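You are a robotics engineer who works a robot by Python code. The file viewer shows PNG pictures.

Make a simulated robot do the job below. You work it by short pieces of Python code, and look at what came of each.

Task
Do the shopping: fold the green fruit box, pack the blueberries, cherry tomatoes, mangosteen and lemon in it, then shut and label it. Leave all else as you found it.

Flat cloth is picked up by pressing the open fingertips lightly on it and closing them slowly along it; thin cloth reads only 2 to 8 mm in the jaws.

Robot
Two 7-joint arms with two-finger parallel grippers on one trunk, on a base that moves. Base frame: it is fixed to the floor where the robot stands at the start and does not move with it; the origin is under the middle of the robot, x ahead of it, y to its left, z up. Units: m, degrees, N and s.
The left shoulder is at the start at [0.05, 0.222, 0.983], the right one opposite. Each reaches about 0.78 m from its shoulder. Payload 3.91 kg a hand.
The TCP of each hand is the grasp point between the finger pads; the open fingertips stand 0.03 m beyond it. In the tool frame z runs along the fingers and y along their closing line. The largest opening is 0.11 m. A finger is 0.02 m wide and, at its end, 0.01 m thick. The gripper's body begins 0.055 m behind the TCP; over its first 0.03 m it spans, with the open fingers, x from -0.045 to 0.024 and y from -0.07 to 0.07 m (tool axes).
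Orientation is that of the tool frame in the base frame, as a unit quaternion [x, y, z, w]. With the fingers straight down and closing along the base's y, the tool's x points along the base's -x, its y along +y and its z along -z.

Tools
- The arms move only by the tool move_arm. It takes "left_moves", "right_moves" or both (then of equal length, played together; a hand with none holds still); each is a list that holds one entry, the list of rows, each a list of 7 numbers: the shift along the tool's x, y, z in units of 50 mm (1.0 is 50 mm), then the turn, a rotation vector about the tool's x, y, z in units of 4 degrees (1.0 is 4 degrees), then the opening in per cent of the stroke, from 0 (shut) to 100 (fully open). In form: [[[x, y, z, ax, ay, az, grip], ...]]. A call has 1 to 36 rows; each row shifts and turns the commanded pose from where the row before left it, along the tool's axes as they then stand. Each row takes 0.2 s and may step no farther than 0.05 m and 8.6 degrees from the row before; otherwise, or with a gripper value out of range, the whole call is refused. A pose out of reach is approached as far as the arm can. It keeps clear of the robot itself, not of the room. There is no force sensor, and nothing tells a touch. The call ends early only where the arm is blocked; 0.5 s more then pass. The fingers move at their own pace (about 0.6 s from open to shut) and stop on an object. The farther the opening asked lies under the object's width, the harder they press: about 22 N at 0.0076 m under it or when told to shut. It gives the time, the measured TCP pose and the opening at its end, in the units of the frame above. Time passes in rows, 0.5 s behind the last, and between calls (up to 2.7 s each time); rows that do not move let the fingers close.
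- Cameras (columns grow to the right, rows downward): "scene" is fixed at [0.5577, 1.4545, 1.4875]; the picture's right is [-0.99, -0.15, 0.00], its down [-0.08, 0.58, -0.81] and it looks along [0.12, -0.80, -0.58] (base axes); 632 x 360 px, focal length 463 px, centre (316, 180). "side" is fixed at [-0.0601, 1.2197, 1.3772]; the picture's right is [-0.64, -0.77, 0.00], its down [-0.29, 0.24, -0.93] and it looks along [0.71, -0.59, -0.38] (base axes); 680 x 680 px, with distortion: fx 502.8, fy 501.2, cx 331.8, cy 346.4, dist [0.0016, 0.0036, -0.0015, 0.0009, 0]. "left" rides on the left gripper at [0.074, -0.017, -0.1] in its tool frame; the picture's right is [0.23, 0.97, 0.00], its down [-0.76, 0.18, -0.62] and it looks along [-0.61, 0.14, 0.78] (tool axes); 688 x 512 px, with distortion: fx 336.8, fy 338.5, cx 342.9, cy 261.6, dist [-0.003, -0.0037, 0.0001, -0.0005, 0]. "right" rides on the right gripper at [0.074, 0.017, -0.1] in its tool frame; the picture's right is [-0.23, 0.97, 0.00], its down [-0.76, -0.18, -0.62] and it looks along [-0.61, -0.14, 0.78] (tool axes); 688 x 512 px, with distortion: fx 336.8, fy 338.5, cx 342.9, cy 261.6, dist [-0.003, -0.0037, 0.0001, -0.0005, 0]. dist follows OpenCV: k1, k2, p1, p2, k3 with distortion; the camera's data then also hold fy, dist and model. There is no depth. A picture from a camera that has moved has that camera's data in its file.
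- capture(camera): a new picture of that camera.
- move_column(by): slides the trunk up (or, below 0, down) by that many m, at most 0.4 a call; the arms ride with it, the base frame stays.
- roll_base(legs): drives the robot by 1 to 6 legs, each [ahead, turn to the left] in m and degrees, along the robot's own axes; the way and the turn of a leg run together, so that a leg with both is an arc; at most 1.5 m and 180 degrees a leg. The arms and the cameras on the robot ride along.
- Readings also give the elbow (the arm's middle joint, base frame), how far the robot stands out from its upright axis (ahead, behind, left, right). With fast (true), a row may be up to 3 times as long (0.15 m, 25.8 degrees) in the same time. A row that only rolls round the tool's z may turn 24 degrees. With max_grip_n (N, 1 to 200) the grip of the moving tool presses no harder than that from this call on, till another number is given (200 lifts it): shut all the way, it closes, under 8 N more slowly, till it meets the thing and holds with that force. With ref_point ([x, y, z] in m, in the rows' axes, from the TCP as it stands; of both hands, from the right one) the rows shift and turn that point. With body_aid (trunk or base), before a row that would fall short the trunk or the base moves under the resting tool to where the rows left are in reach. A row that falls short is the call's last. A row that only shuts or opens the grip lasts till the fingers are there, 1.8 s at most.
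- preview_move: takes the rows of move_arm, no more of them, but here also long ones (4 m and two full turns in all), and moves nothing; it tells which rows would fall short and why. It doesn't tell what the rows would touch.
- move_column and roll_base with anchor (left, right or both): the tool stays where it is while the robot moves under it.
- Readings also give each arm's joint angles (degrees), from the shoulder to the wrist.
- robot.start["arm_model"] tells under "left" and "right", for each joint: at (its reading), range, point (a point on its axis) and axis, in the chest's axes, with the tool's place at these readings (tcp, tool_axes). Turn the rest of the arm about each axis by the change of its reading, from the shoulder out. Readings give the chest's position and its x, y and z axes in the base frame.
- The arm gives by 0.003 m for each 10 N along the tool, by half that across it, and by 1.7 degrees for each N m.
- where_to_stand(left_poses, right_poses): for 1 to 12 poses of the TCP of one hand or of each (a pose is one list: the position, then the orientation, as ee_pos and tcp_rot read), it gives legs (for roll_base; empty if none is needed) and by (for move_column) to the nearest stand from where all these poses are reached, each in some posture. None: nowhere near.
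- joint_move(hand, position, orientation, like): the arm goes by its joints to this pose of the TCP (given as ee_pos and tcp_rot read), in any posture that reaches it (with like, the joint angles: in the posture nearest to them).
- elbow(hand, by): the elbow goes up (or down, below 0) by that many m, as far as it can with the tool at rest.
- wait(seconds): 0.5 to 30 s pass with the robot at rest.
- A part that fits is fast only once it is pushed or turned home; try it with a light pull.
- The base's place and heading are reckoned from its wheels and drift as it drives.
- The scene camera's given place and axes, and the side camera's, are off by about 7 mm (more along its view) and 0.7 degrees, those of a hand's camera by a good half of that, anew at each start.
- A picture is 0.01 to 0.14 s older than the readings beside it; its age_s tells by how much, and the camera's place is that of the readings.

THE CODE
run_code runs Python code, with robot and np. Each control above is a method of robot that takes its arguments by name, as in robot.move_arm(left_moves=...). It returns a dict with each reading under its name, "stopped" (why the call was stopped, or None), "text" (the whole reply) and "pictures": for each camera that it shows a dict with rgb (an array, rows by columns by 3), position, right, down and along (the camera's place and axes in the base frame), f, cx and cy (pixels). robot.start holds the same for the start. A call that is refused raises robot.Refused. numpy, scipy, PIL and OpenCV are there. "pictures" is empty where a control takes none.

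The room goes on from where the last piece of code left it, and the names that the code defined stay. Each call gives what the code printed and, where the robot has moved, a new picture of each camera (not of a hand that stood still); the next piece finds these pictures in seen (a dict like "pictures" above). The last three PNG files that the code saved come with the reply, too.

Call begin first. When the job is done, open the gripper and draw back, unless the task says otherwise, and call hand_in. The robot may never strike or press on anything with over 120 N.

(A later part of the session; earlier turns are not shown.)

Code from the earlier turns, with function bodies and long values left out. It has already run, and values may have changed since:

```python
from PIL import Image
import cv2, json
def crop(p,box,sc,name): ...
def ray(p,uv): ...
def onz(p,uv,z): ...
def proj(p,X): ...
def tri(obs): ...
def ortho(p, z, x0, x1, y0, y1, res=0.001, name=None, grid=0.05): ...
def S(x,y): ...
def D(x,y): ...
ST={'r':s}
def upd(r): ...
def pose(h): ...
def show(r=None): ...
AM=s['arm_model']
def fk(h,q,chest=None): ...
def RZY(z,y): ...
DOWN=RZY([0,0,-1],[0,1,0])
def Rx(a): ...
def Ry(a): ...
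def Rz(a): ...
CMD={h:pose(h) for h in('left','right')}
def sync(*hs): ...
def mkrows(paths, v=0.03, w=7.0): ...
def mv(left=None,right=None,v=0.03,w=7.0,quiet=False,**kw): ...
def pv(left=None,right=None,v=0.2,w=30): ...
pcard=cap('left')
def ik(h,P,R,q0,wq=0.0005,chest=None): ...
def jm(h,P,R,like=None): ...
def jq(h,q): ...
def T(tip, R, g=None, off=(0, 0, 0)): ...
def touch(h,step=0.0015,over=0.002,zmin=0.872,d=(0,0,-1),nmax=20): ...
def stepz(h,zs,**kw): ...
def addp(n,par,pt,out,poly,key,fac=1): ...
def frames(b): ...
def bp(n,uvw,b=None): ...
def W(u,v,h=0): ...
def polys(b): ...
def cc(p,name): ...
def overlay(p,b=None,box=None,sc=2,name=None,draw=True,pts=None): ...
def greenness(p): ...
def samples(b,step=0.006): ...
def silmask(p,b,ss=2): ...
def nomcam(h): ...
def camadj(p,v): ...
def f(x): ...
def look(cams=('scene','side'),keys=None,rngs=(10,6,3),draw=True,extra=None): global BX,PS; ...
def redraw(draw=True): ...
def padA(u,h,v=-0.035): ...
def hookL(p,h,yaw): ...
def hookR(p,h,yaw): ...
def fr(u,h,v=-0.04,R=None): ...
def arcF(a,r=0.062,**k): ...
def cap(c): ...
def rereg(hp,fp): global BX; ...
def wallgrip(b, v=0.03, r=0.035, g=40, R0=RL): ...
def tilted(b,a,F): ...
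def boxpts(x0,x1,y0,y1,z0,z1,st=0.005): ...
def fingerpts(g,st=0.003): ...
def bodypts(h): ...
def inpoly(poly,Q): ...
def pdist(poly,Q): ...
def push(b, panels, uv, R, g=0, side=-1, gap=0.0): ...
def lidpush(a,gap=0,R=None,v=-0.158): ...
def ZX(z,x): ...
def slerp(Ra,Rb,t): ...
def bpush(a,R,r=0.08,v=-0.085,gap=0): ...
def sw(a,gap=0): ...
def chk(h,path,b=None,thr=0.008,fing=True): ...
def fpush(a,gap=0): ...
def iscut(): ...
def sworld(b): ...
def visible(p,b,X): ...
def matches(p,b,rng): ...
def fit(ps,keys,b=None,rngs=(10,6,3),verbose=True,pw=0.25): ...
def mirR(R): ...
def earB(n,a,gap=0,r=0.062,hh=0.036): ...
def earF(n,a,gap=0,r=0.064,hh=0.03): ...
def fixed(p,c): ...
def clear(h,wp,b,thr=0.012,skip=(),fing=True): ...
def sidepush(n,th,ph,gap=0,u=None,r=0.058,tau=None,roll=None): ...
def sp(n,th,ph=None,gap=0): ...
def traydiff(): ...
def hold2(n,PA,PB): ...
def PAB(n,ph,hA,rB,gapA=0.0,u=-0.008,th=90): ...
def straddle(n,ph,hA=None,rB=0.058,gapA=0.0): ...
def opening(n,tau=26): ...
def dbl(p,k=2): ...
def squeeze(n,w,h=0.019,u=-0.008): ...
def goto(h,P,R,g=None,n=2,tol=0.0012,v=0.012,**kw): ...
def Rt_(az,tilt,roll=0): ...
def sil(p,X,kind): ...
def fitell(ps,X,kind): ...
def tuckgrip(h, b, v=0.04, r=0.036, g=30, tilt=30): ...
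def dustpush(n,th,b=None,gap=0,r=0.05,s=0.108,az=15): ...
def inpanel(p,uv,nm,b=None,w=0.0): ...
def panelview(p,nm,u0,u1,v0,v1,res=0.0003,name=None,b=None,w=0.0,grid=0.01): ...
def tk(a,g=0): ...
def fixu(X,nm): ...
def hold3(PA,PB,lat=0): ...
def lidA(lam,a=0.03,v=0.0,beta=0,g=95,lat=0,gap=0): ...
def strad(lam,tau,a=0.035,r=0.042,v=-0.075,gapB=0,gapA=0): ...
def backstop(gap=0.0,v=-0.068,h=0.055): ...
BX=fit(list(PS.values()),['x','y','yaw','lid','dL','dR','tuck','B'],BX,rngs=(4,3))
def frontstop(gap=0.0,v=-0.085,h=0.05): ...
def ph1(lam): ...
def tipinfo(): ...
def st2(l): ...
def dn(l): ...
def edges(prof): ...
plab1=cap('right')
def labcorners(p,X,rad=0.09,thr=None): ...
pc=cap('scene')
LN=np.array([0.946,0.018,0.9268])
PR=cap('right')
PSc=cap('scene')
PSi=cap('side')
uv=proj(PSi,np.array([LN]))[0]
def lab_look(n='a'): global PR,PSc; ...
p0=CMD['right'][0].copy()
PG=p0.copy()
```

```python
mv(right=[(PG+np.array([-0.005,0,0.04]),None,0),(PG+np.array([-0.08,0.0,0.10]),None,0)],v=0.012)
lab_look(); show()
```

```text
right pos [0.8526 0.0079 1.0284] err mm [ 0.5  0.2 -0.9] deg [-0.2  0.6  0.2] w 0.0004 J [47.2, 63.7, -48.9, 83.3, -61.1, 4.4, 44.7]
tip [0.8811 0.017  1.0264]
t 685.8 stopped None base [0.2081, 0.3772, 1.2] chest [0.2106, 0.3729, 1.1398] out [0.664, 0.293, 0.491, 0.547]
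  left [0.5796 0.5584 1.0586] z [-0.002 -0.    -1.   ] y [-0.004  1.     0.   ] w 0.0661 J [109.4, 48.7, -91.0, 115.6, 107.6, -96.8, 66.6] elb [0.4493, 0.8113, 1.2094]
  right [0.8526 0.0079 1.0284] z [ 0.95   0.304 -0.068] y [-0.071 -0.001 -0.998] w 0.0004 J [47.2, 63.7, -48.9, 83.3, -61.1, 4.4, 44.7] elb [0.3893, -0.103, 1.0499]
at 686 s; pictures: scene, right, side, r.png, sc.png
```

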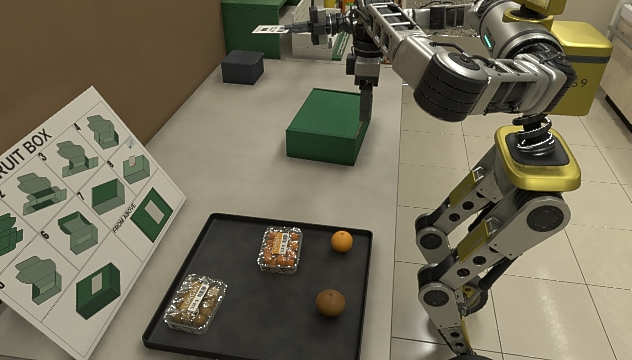

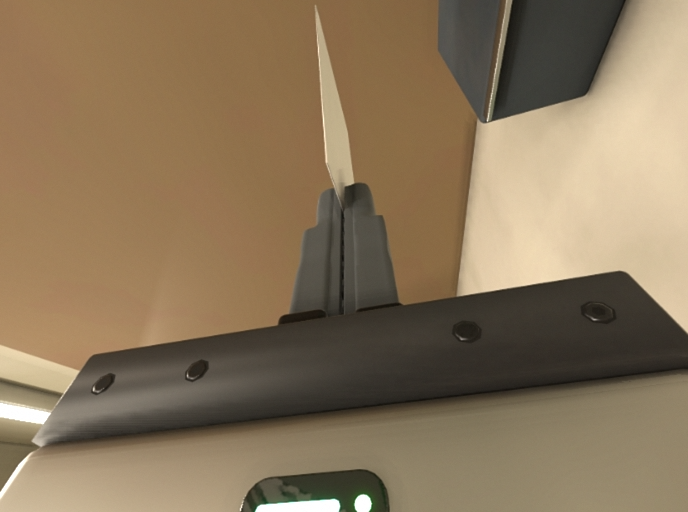

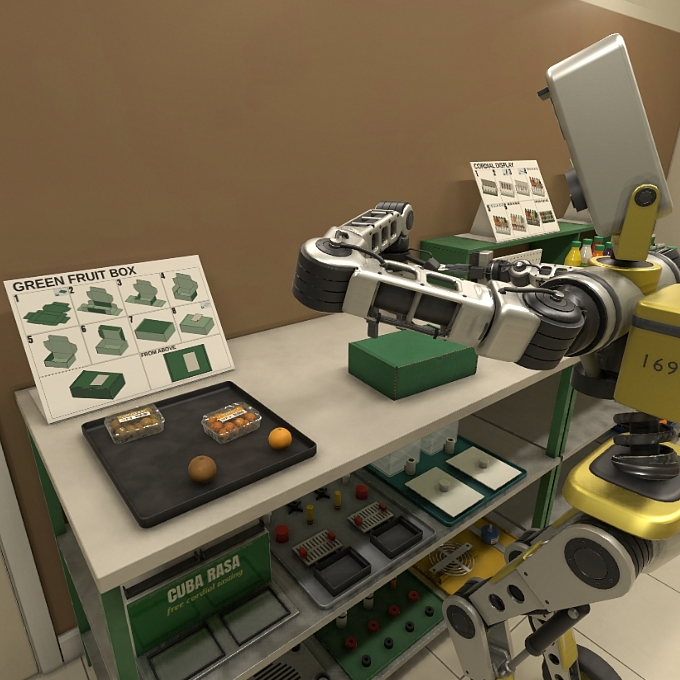

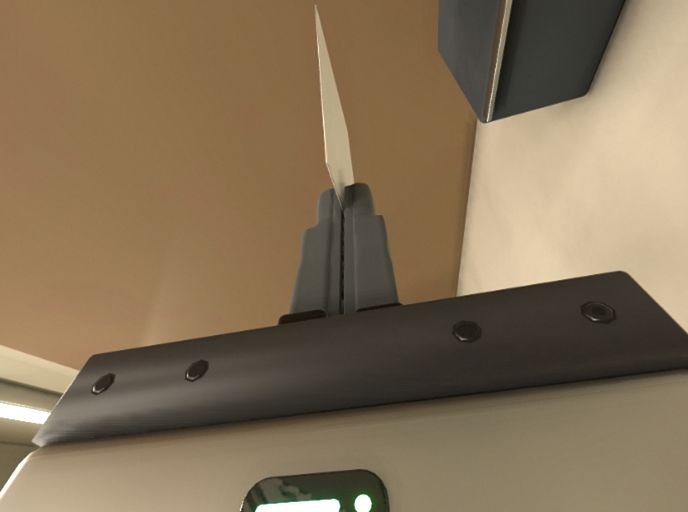

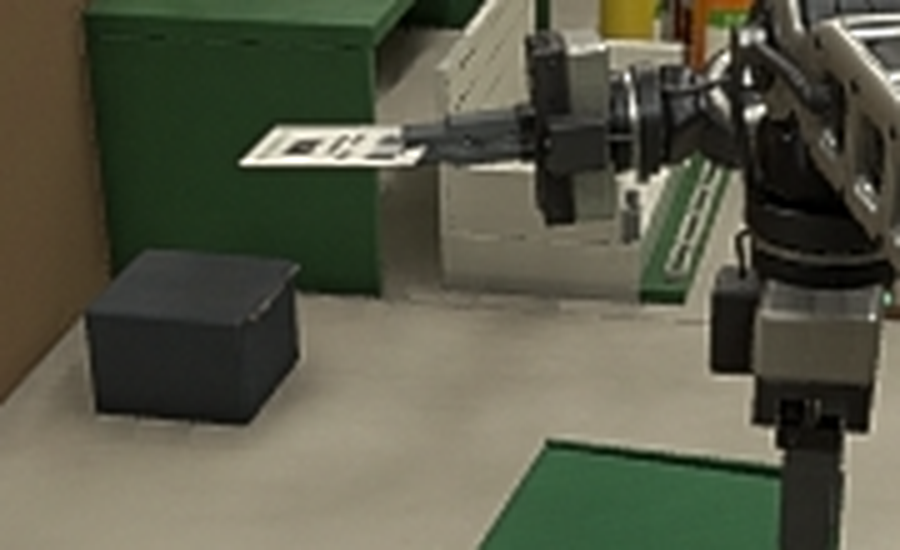

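```python
Image.fromarray(pcard['rgb'].astype(np.uint8)).resize((1376,1024),Image.LANCZOS).save('a.png')
Image.fromarray(pc['rgb'].astype(np.uint8)).resize((1376,1024),Image.LANCZOS).save('b.png')
Image.fromarray(plab1['rgb'].astype(np.uint8)).save('c.png')
```

```text
at 686 s; pictures: a.png, b.png, c.png
```

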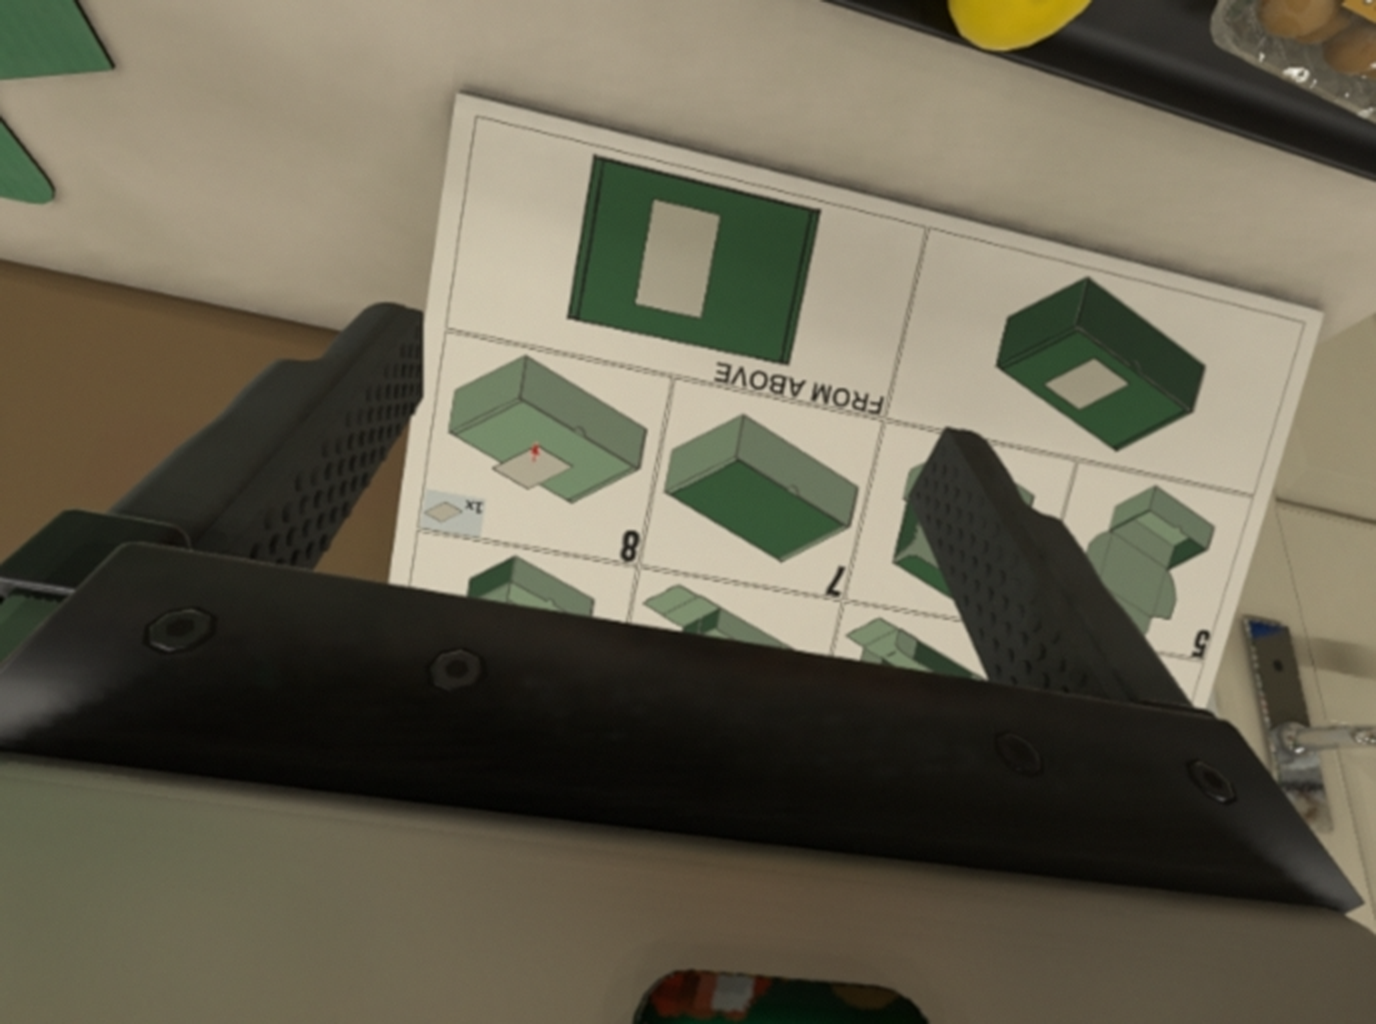

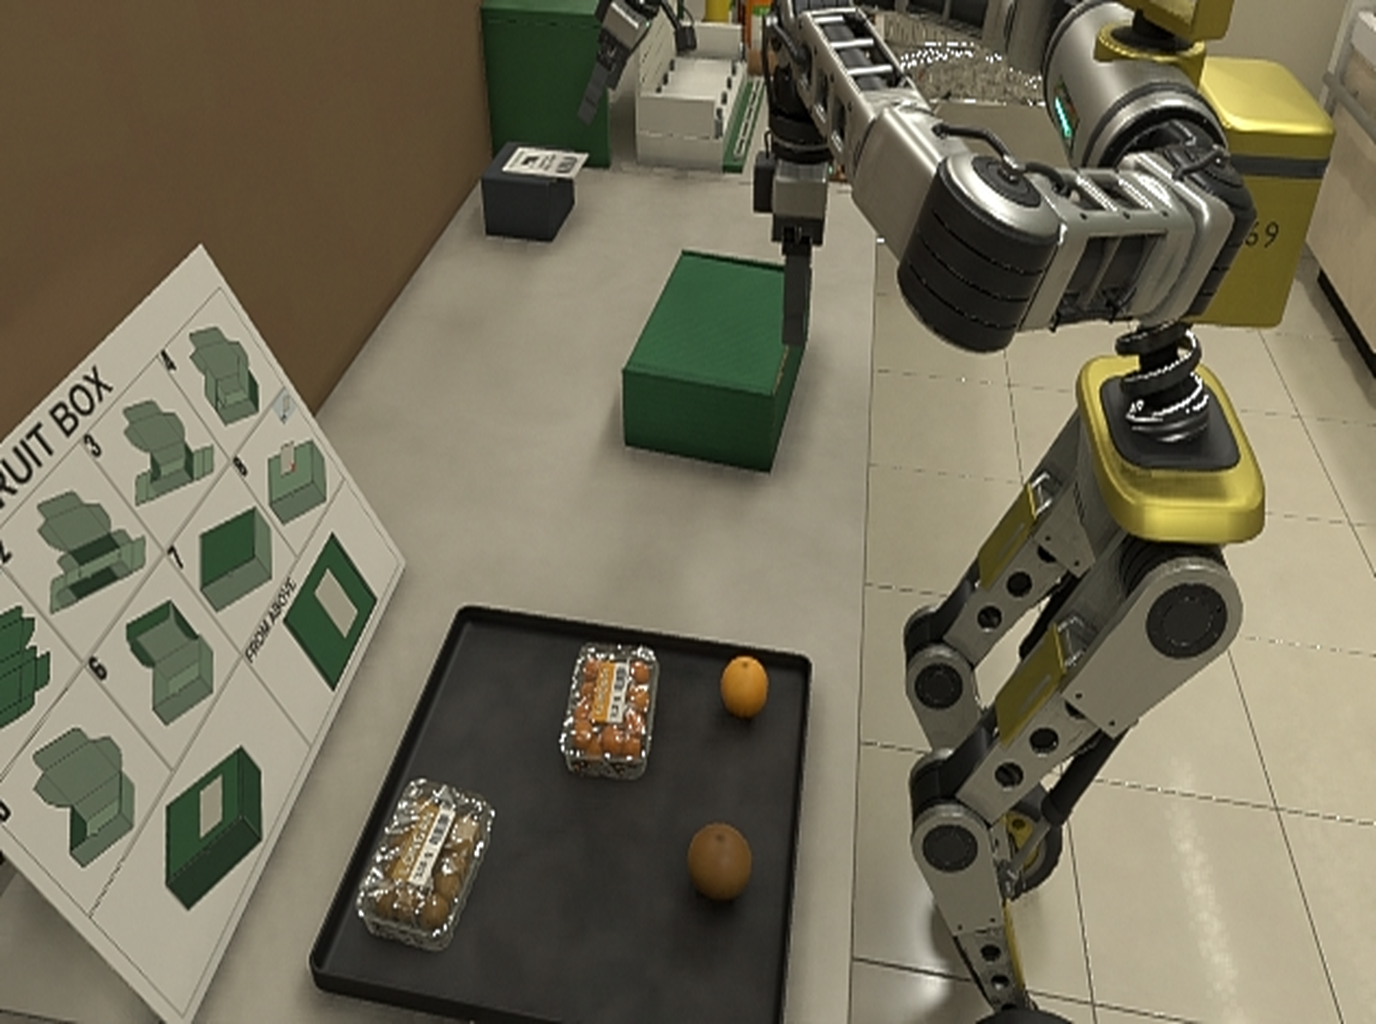

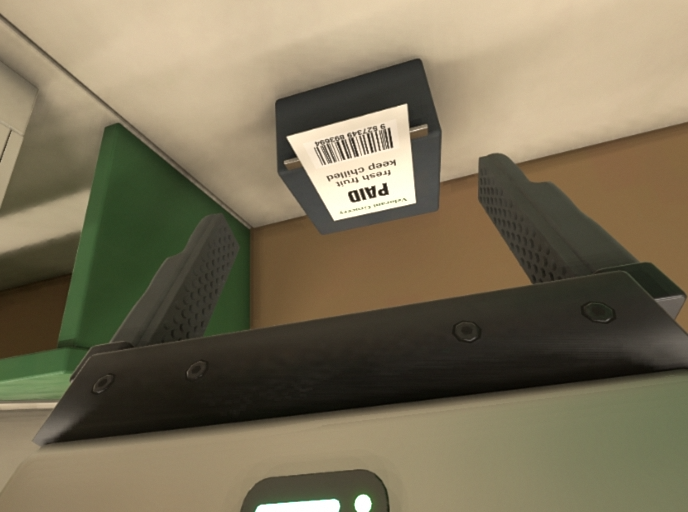

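```python
r=upd(robot.move_column(by=0.08)); sync(); show()
def Rp_(pitch,dyaw=0): return Rz(BX['yaw']+dyaw)*Ry(pitch)*Rt_(20,90,90)
hover=T(W(-0.041,-0.02,0.16),Rp_(9),0)
mid=T((0.76,0.16,1.08),Rp_(6),0)
pv(right=[mid,hover,T(W(-0.041,-0.02,0.094),Rp_(9),0),T(W(-0.09,-0.03,0.10),Rp_(9),0)])
q=ST['r']['right_joint angles']
for P,R,g in [mid,hover,T(W(-0.041,-0.02,0.094),Rp_(9),0),T(W(-0.09,-0.03,0.10),Rp_(9),0)]:
    q,e,a=ik('right',P,R,q);print(np.round(q,1),e,a)
print(AM['right']['range'])
```

```text
t 687.3 stopped None base [0.2082, 0.3772, 1.2] chest [0.2108, 0.3724, 1.2178] out [0.665, 0.293, 0.491, 0.548]
  left [0.5808 0.5585 1.141 ] z [-0.002  0.002 -1.   ] y [-0.004  1.     0.002] w 0.0661 J [109.4, 48.7, -90.7, 115.5, 107.7, -97.1, 66.6] elb [0.4471, 0.813, 1.2877]
  right [0.8525 0.0087 1.106 ] z [ 0.95   0.306 -0.066] y [-0.07   0.002 -0.998] w 0.0004 J [47.7, 63.8, -49.6, 83.3, -61.0, 4.3, 44.9] elb [0.3884, -0.1045, 1.1289]
every row is in reach
[ 49.2  69.9 -69.2 124.4 -21.  -39.8   6.5] 2.234075113801101e-06 0.001343808026840965
[ 34.6  32.9 -82.2 132.  -39.7 -79.1  -9.9] 1.3577888200987154e-06 0.0005855242092972599
[ 30.4  33.2 -86.5 121.7 -48.8 -73.4   0.3] 4.1869418290563453e-07 0.00020641411257095243
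[ 25.6  34.5 -90.3 128.2 -55.3 -79.   -1.9] 2.47297729927079e-07 5.238645804274799e-05
[[-66.0, 170.0], [-23.0, 147.0], [-147.0, 147.0], [2.0, 144.0], [-164.0, 164.0], [-115.0, 115.0], [-172.0, 172.0]]
at 687 s; pictures: scene, right, left, side
```

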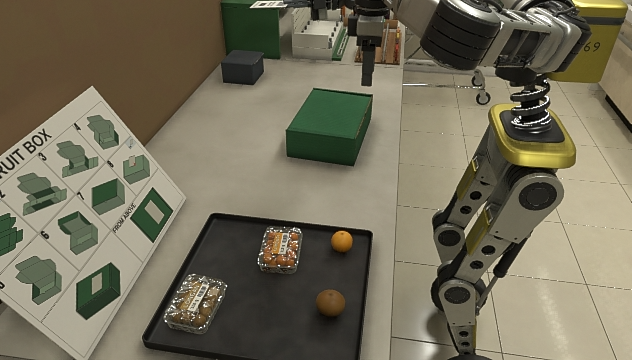

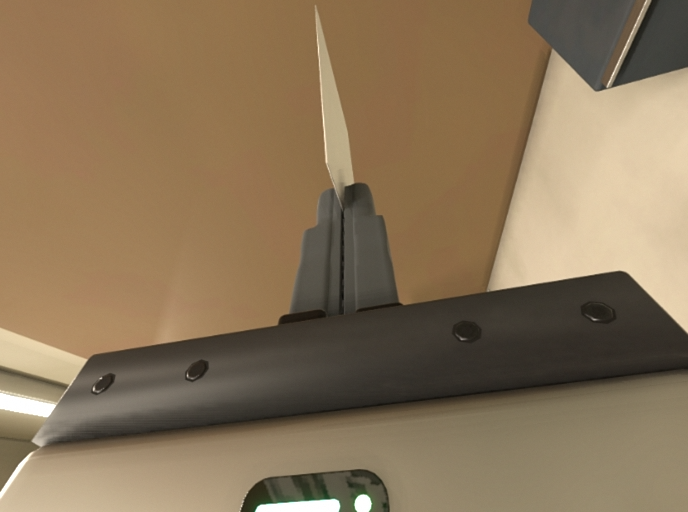

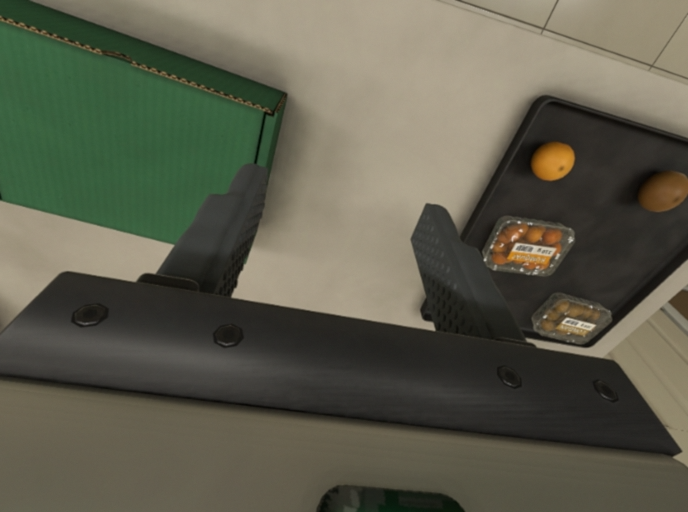

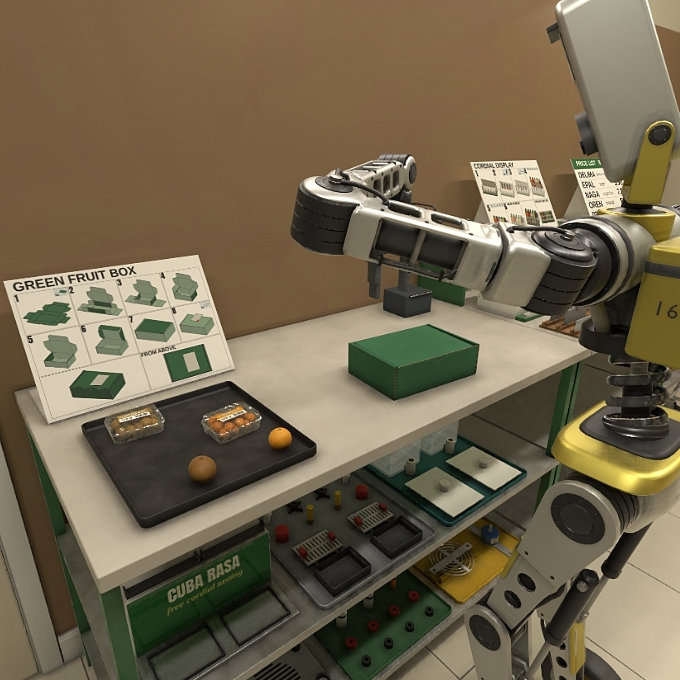

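```python
RD=Rz(BX['yaw'])*DOWN
mv(left=[((0.735,0.36,1.10),RD,100)],v=0.03)
PL=cap('left');PL1=PL
ortho(PL,0.932,0.56,0.80,0.21,0.53,res=0.0004,name='a.png',grid=0.02)
panelview(PL,'base',-0.11,0.11,-0.15,0.15,res=0.0003,name='b.png',w=0.080)
```

```text
left pos [0.7334 0.3601 1.1003] err mm [-1.6  0.1  0.3] deg [-0.1 -0.1 -0.1] w 0.11 J [100.1, -0.5, -92.8, 55.1, 99.9, -93.3, 48.9]
at 690 s; pictures: scene, left, side, a.png, b.png
```

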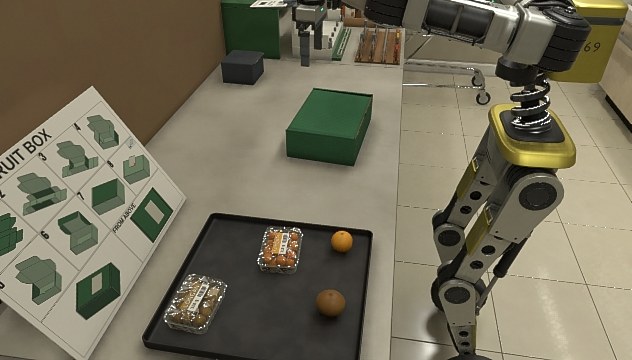

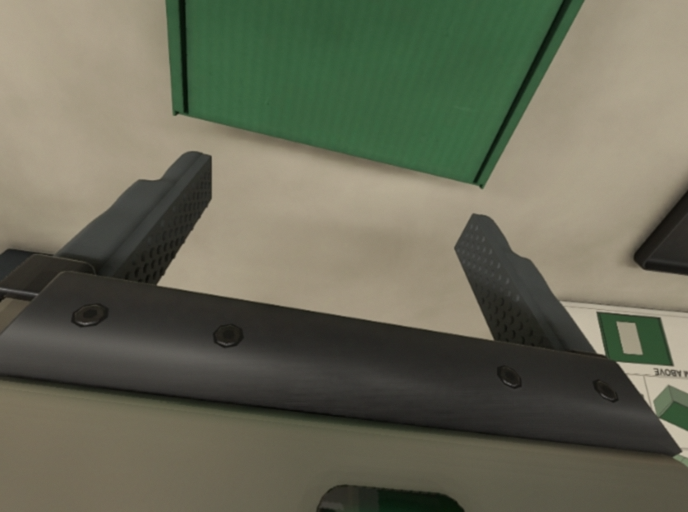

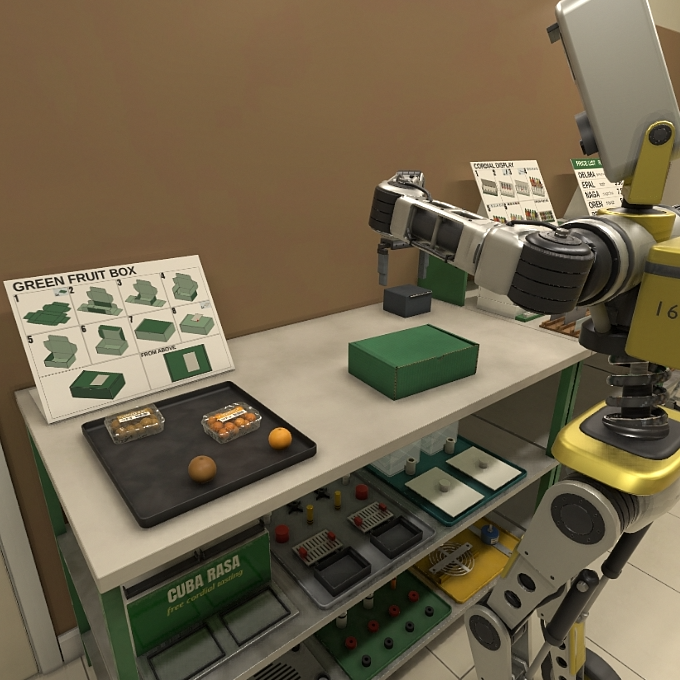

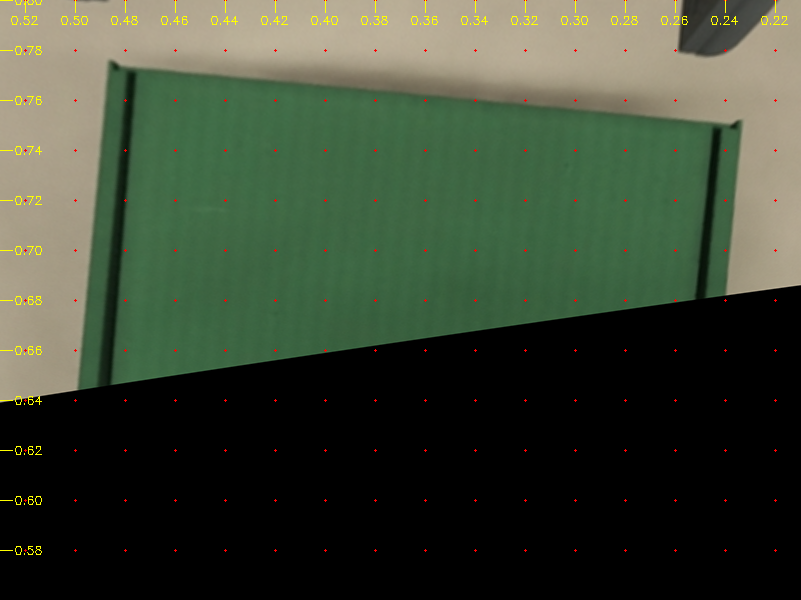

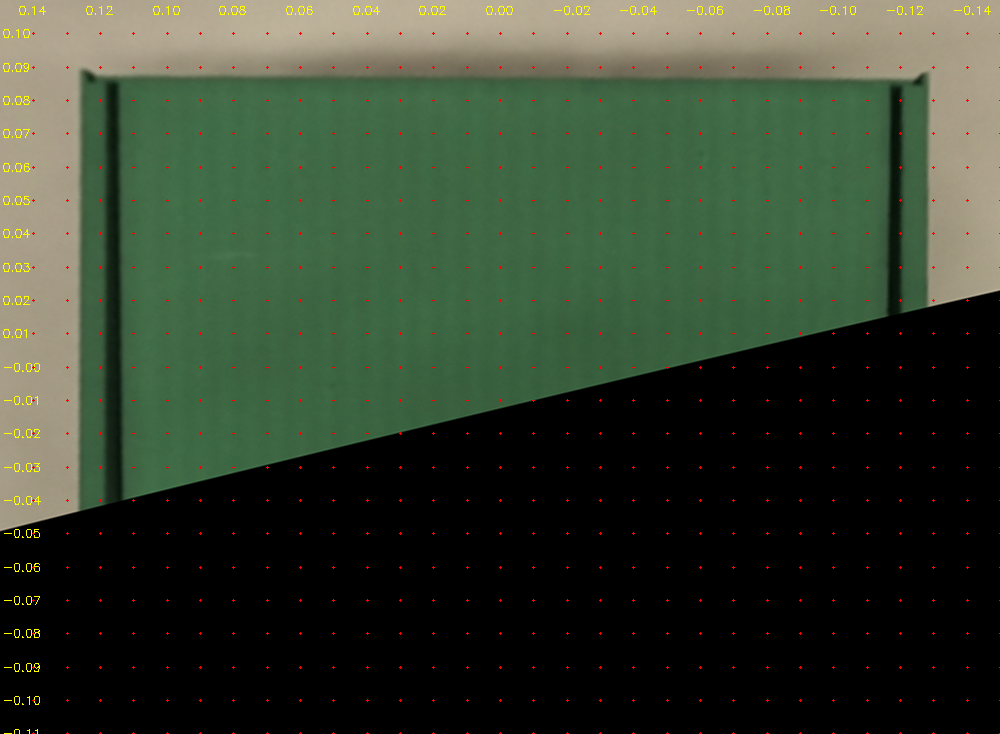

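```python
mv(left=[((0.655,0.375,1.12),RD,100)],v=0.03)
PL=cap('left');PL2=PL
panelview(PL,'base',-0.11,0.11,-0.15,0.15,res=0.0003,name='b.png',w=0.080)
```

```text
left pos [0.6538 0.3745 1.12  ] err mm [-1.2 -0.5  0. ] deg [-0.2 -0.3  0.2] w 0.11 J [104.2, 10.8, -91.3, 83.1, 103.4, -92.8, 65.7]
at 691 s; pictures: scene, left, side, b.png
```

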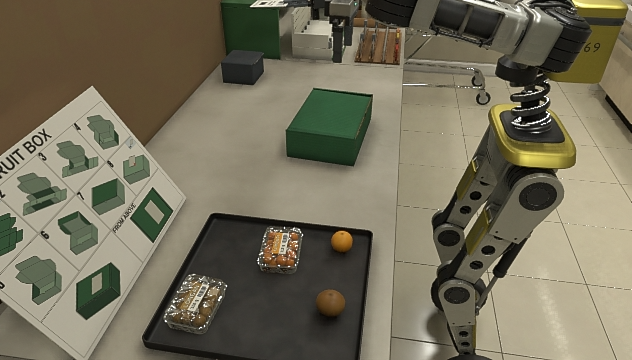

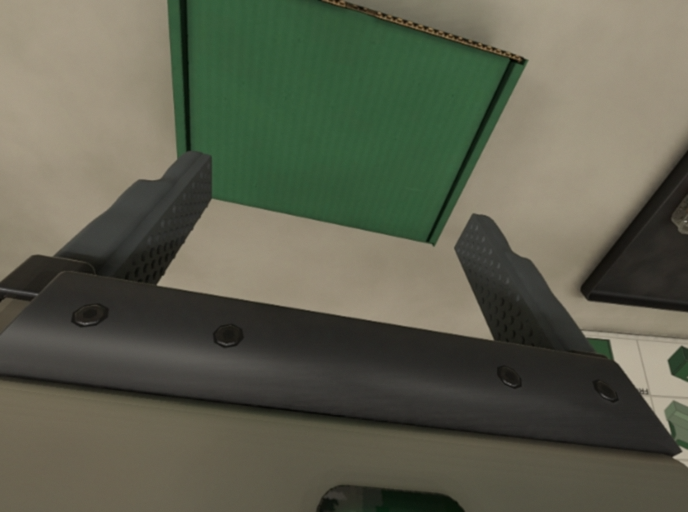

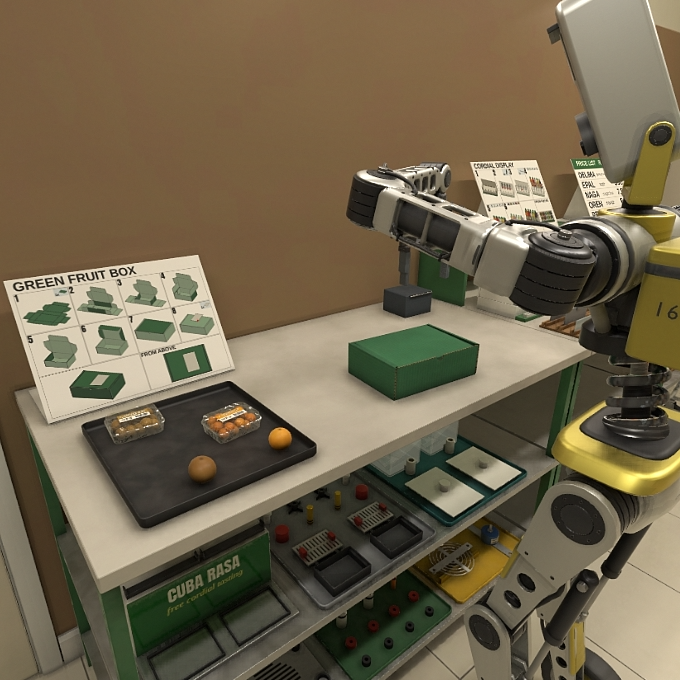

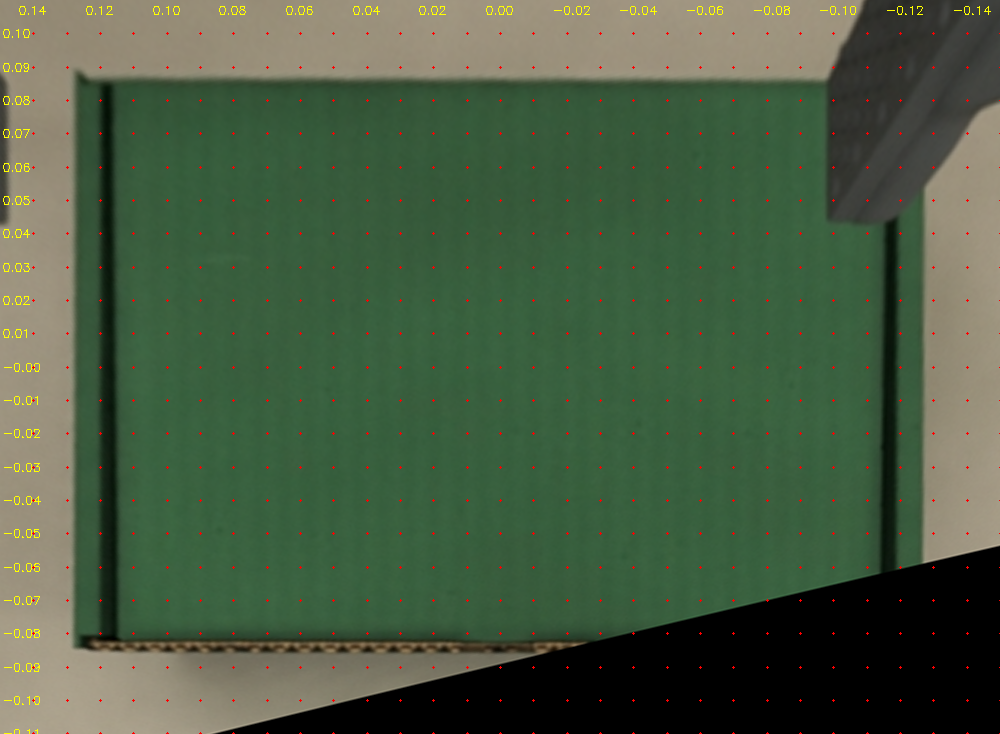

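```python
mv(left=[((0.70,0.50,1.14),RD,100)],v=0.03)
mid=T((0.76,0.16,1.05),Rp_(6),0)
hover=T(W(-0.041,-0.02,0.15),Rp_(9),0)
mv(right=[mid,hover],v=0.02,w=4)
show()
```

```text
left pos [0.6997 0.5001 1.1395] err mm [-0.3  0.1 -0.5] deg [-0.2  0.   0. ] w 0.11 J [104.3, 27.0, -90.6, 82.0, 101.9, -97.3, 49.0]
right pos [0.6052 0.3427 1.0059] err mm [ 0.8 -2.6 -0.7] deg [-0.3 -0.3 -0.1] w 0.0004 J [49.2, 33.3, -98.2, 130.2, -37.7, -86.3, 2.1]
t 697.0 stopped None base [0.2081, 0.3772, 1.2] chest [0.2104, 0.3728, 1.2194] out [0.54, 0.293, 0.401, 0.43]
  left [0.7005 0.4996 1.1399] z [-0.    -0.002 -1.   ] y [ 0.09   0.996 -0.002] w 0.11 J [105.4, 26.8, -92.1, 81.9, 102.9, -96.6, 48.9] elb [0.5165, 0.7221, 1.2891]
  right [0.6052 0.3427 1.0059] z [ 0.957  0.253 -0.143] y [-0.15   0.009 -0.989] w 0.0004 J [49.2, 33.3, -98.2, 130.2, -37.7, -86.3, 2.1] elb [0.4662, 0.0094, 1.0477]
at 697 s; pictures: scene, right, left, side
```

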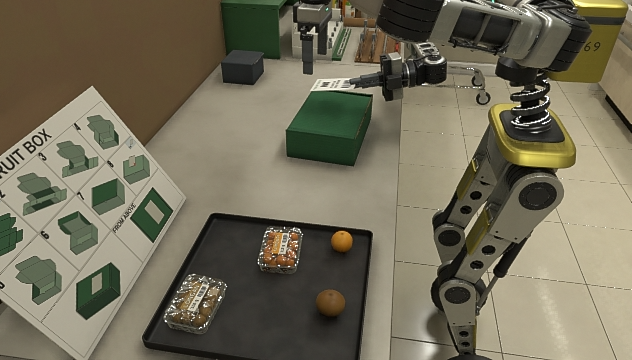

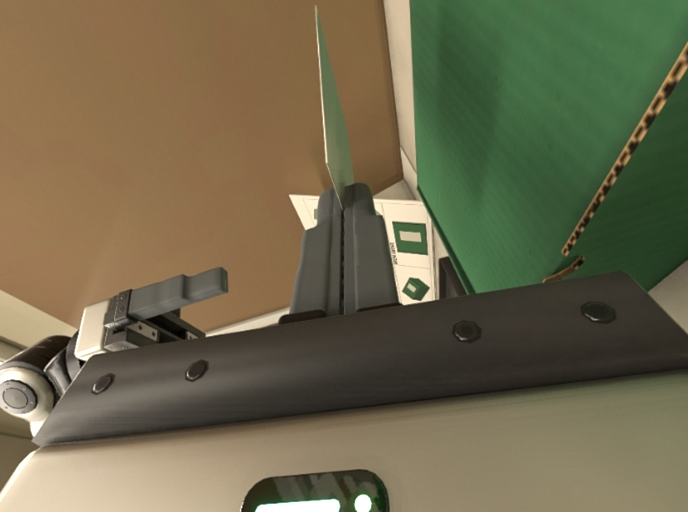

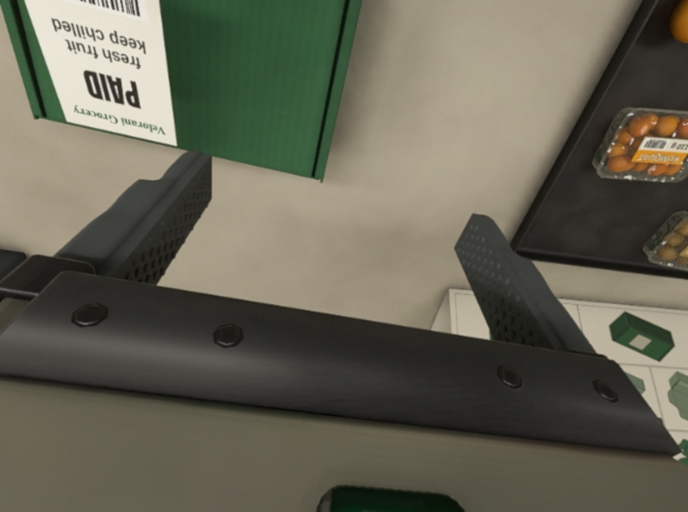

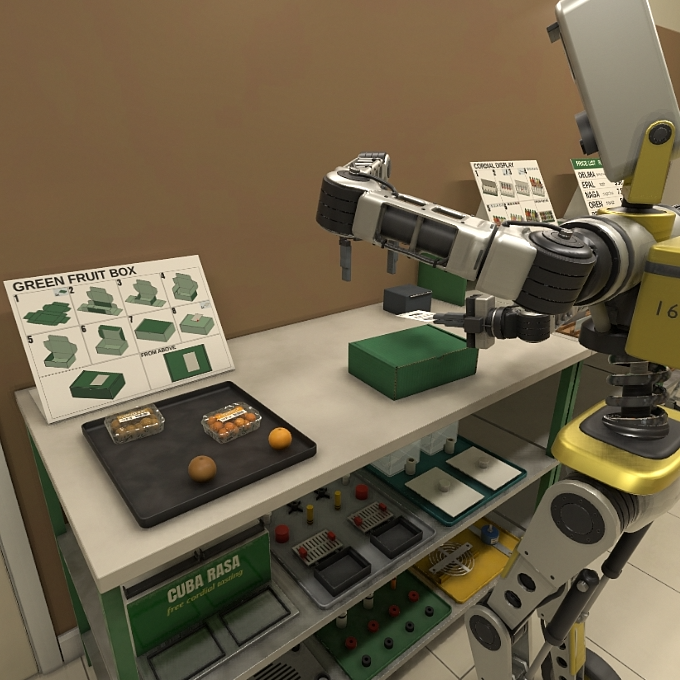

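```python
P,R,g=T(W(-0.041,-0.02,0.112),Rp_(9),0)
goto('right',P,R,0,v=0.008)
mv(left=[((0.665,0.365,1.11),RD,100)],v=0.025)
PL=cap('left');PL3=PL
Pr,Rr=pose('right');tip=Pr+Rr.apply([0,0,0.03]);Rlab=Rr*Rt_(20,90,90).inv()
def planeview(p,O,R,u0,u1,v0,v1,res=0.0002,name='b.png',grid=0.01):
    us=np.arange(u1,u0,-res);vs=np.arange(v1,v0,-res);UU,VV=np.meshgrid(us,vs,indexing='ij')
    X=R.apply(np.stack([UU.ravel(),VV.ravel(),np.zeros(UU.size)],1))+O
    uv=proj(p,X).reshape(len(us),len(vs),2).astype(np.float32);im=np.ascontiguousarray(cv2.remap(p['rgb'].astype(np.uint8),uv[...,0],uv[...,1],cv2.INTER_CUBIC))
    for u in np.arange(np.ceil(u0/grid)*grid,u1,grid):
        r_=int(round((u1-u)/res));cv2.putText(im,'%.2f'%u,(2,r_+4),0,0.4,(255,255,0),1)
        for v in np.arange(np.ceil(v0/grid)*grid,v1,grid): cv2.circle(im,(int(round((v1-v)/res)),r_),1,(255,0,0),-1)
    for v in np.arange(np.ceil(v0/grid/2)*grid*2,v1,grid*2): cv2.putText(im,'%.2f'%v,(int(round((v1-v)/res))-15,14),0,0.4,(255,255,0),1)
    Image.fromarray(im).save(name);return im
planeview(PL,tip,Rlab,-0.04,0.12,-0.07,0.07)
print(tip,Rlab.as_euler('ZYX',degrees=True))
def toB(X): 
    M=frames(BX)['base'];return (np.array(X)-M[:3,3])@M[:3,:3]
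print(toB(tip))
```

```text
right [0.6052 0.346  0.9685] [ 0.8  0.7 -0.1] 0.0004
left pos [0.6633 0.366  1.1076] err mm [-1.7  1.  -2.4] deg [-0.1  0.   0. ] w 0.11 J [102.2, 8.6, -91.9, 79.8, 101.8, -92.0, 64.4]
[0.6336 0.3541 0.9649] [-5.3877  8.6336 -0.2991]
[-0.0406 -0.0189  0.1127]
at 701 s; pictures: scene, right, left, side, b.png
```

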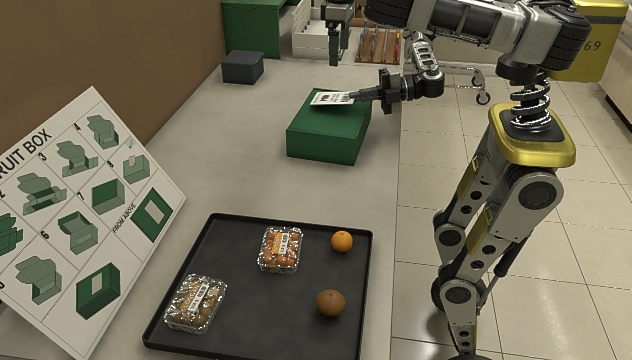

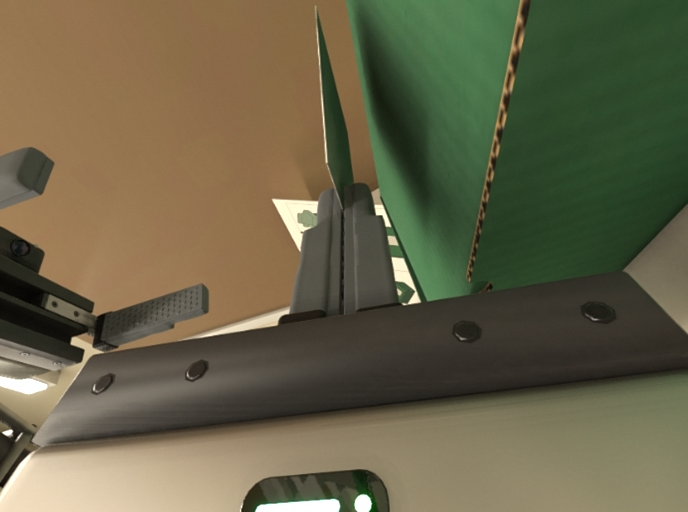

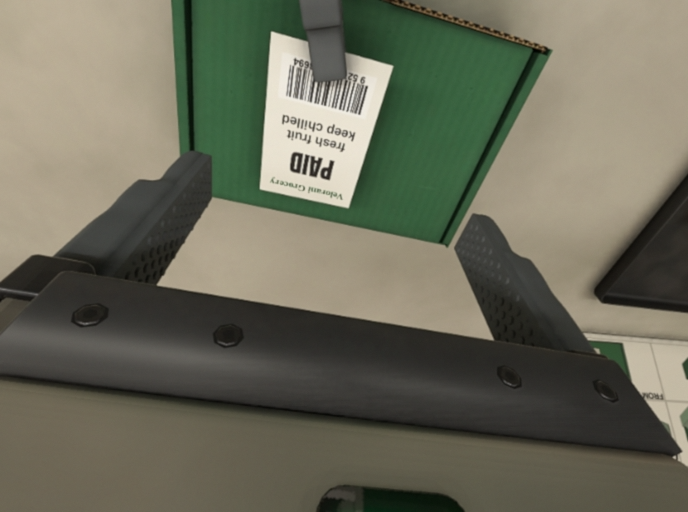

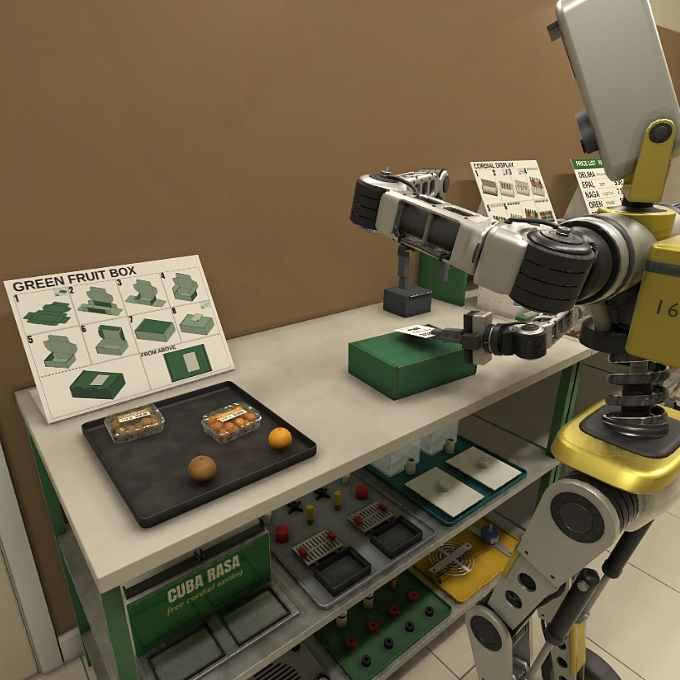

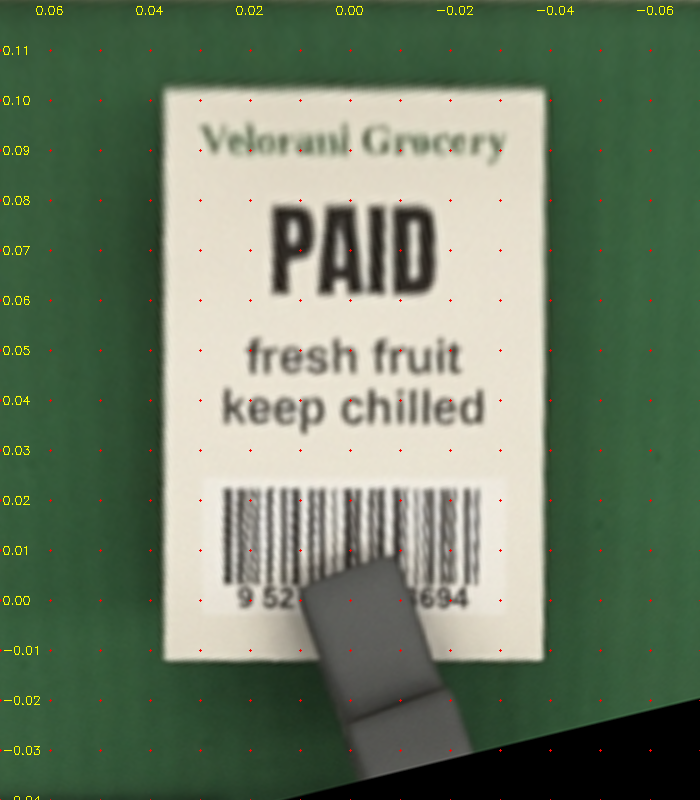

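```python
def labtip(p):
    g=p['rgb'].astype(np.float32);out=[]
    for row in (20,60,100,140):
        s=g[row,300:345];br=s.sum(1);out.append(round(300+float(np.argmax(br)),1))
    return out
ims=[]
def rstep(dz):
    p=CMD['right'][0]+np.array([0,0,dz]);mv(right=[(p,None,None)],v=0.003,quiet=True)
    Pr,Rr=pose('right');tip=Pr+Rr.apply([0,0,0.03]);PR=cap('right')
    print('tip',tip,toB(tip),labtip(PR),ST['r']['right_gripper_width']);ims.append(PR['rgb'][0:330,270:470].astype(np.uint8));return PR
PR=rstep(-0.010);PR=rstep(-0.005)
Image.fromarray(np.hstack(ims)).resize((400*3,330*3),Image.LANCZOS).save('a.png')
```

```text
tip [0.6345 0.354  0.9546] [-0.0396 -0.0189  0.1024] [315.0, 319.0, 322.0, 325.0] 0.0004
tip [0.6345 0.3545 0.9492] [-0.0397 -0.0184  0.097 ] [315.0, 319.0, 322.0, 325.0] 0.0004
at 703 s; pictures: scene, right, side, a.png
```

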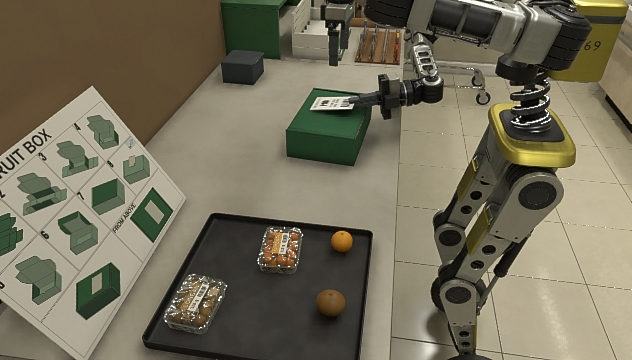

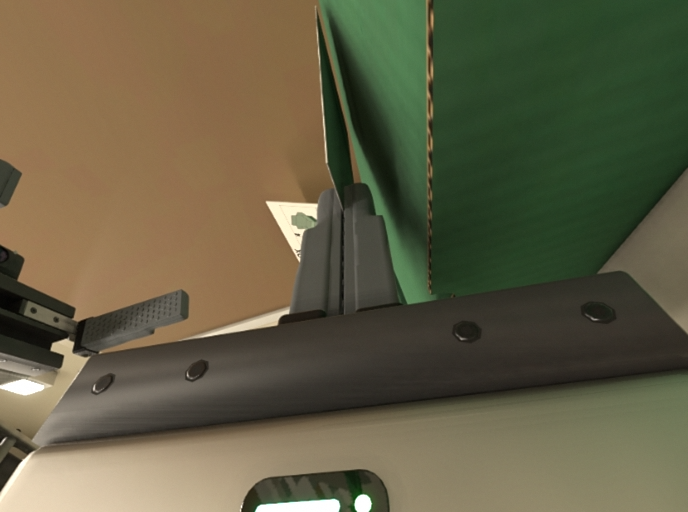

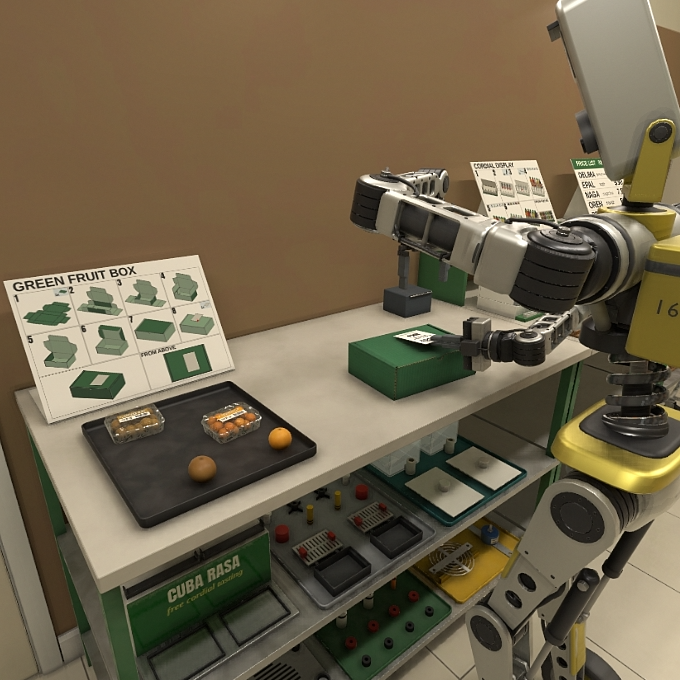

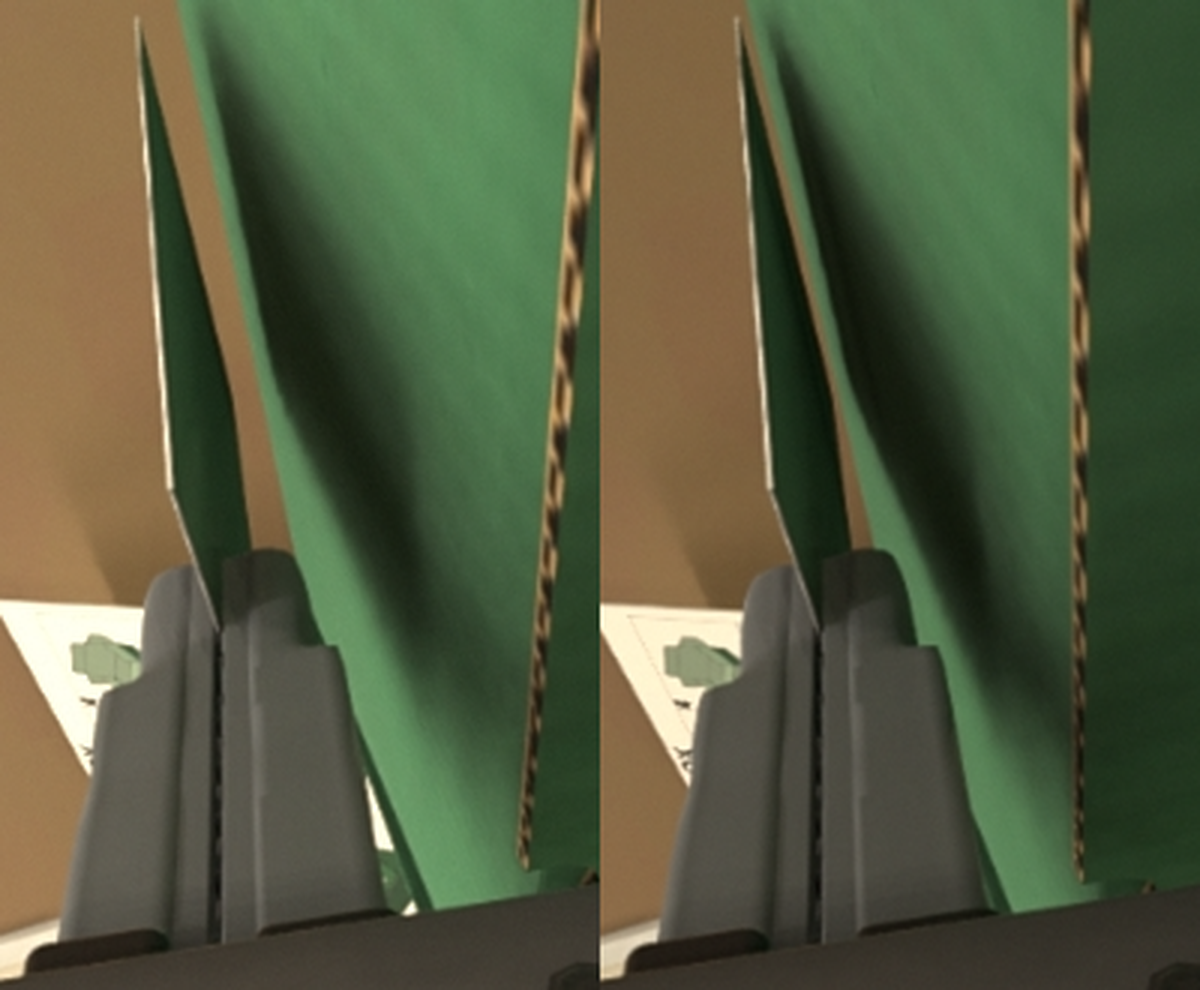

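```python
d=Rz(BX['yaw']).apply([-0.002,-0.0012,0])
mv(right=[(CMD['right'][0]+d,None,None)],v=0.003,quiet=True)
ims=[];PR=rstep(-0.003);PR=rstep(-0.002)
Image.fromarray(np.hstack(ims)).resize((400*3,330*3),Image.LANCZOS).save('a.png')
PL=cap('left');panelview(PL,'base',-0.11,0.11,-0.15,0.15,res=0.0003,name='b.png',w=0.080)
```

```text
tip [0.633  0.3516 0.9456] [-0.0409 -0.0214  0.0934] [315.0, 319.0, 322.0, 325.0] 0.0004
tip [0.6331 0.3533 0.9449] [-0.0409 -0.0197  0.0927] [315.0, 318.0, 321.0, 325.0] 0.0004
at 704 s; pictures: scene, right, side, a.png, b.png
```

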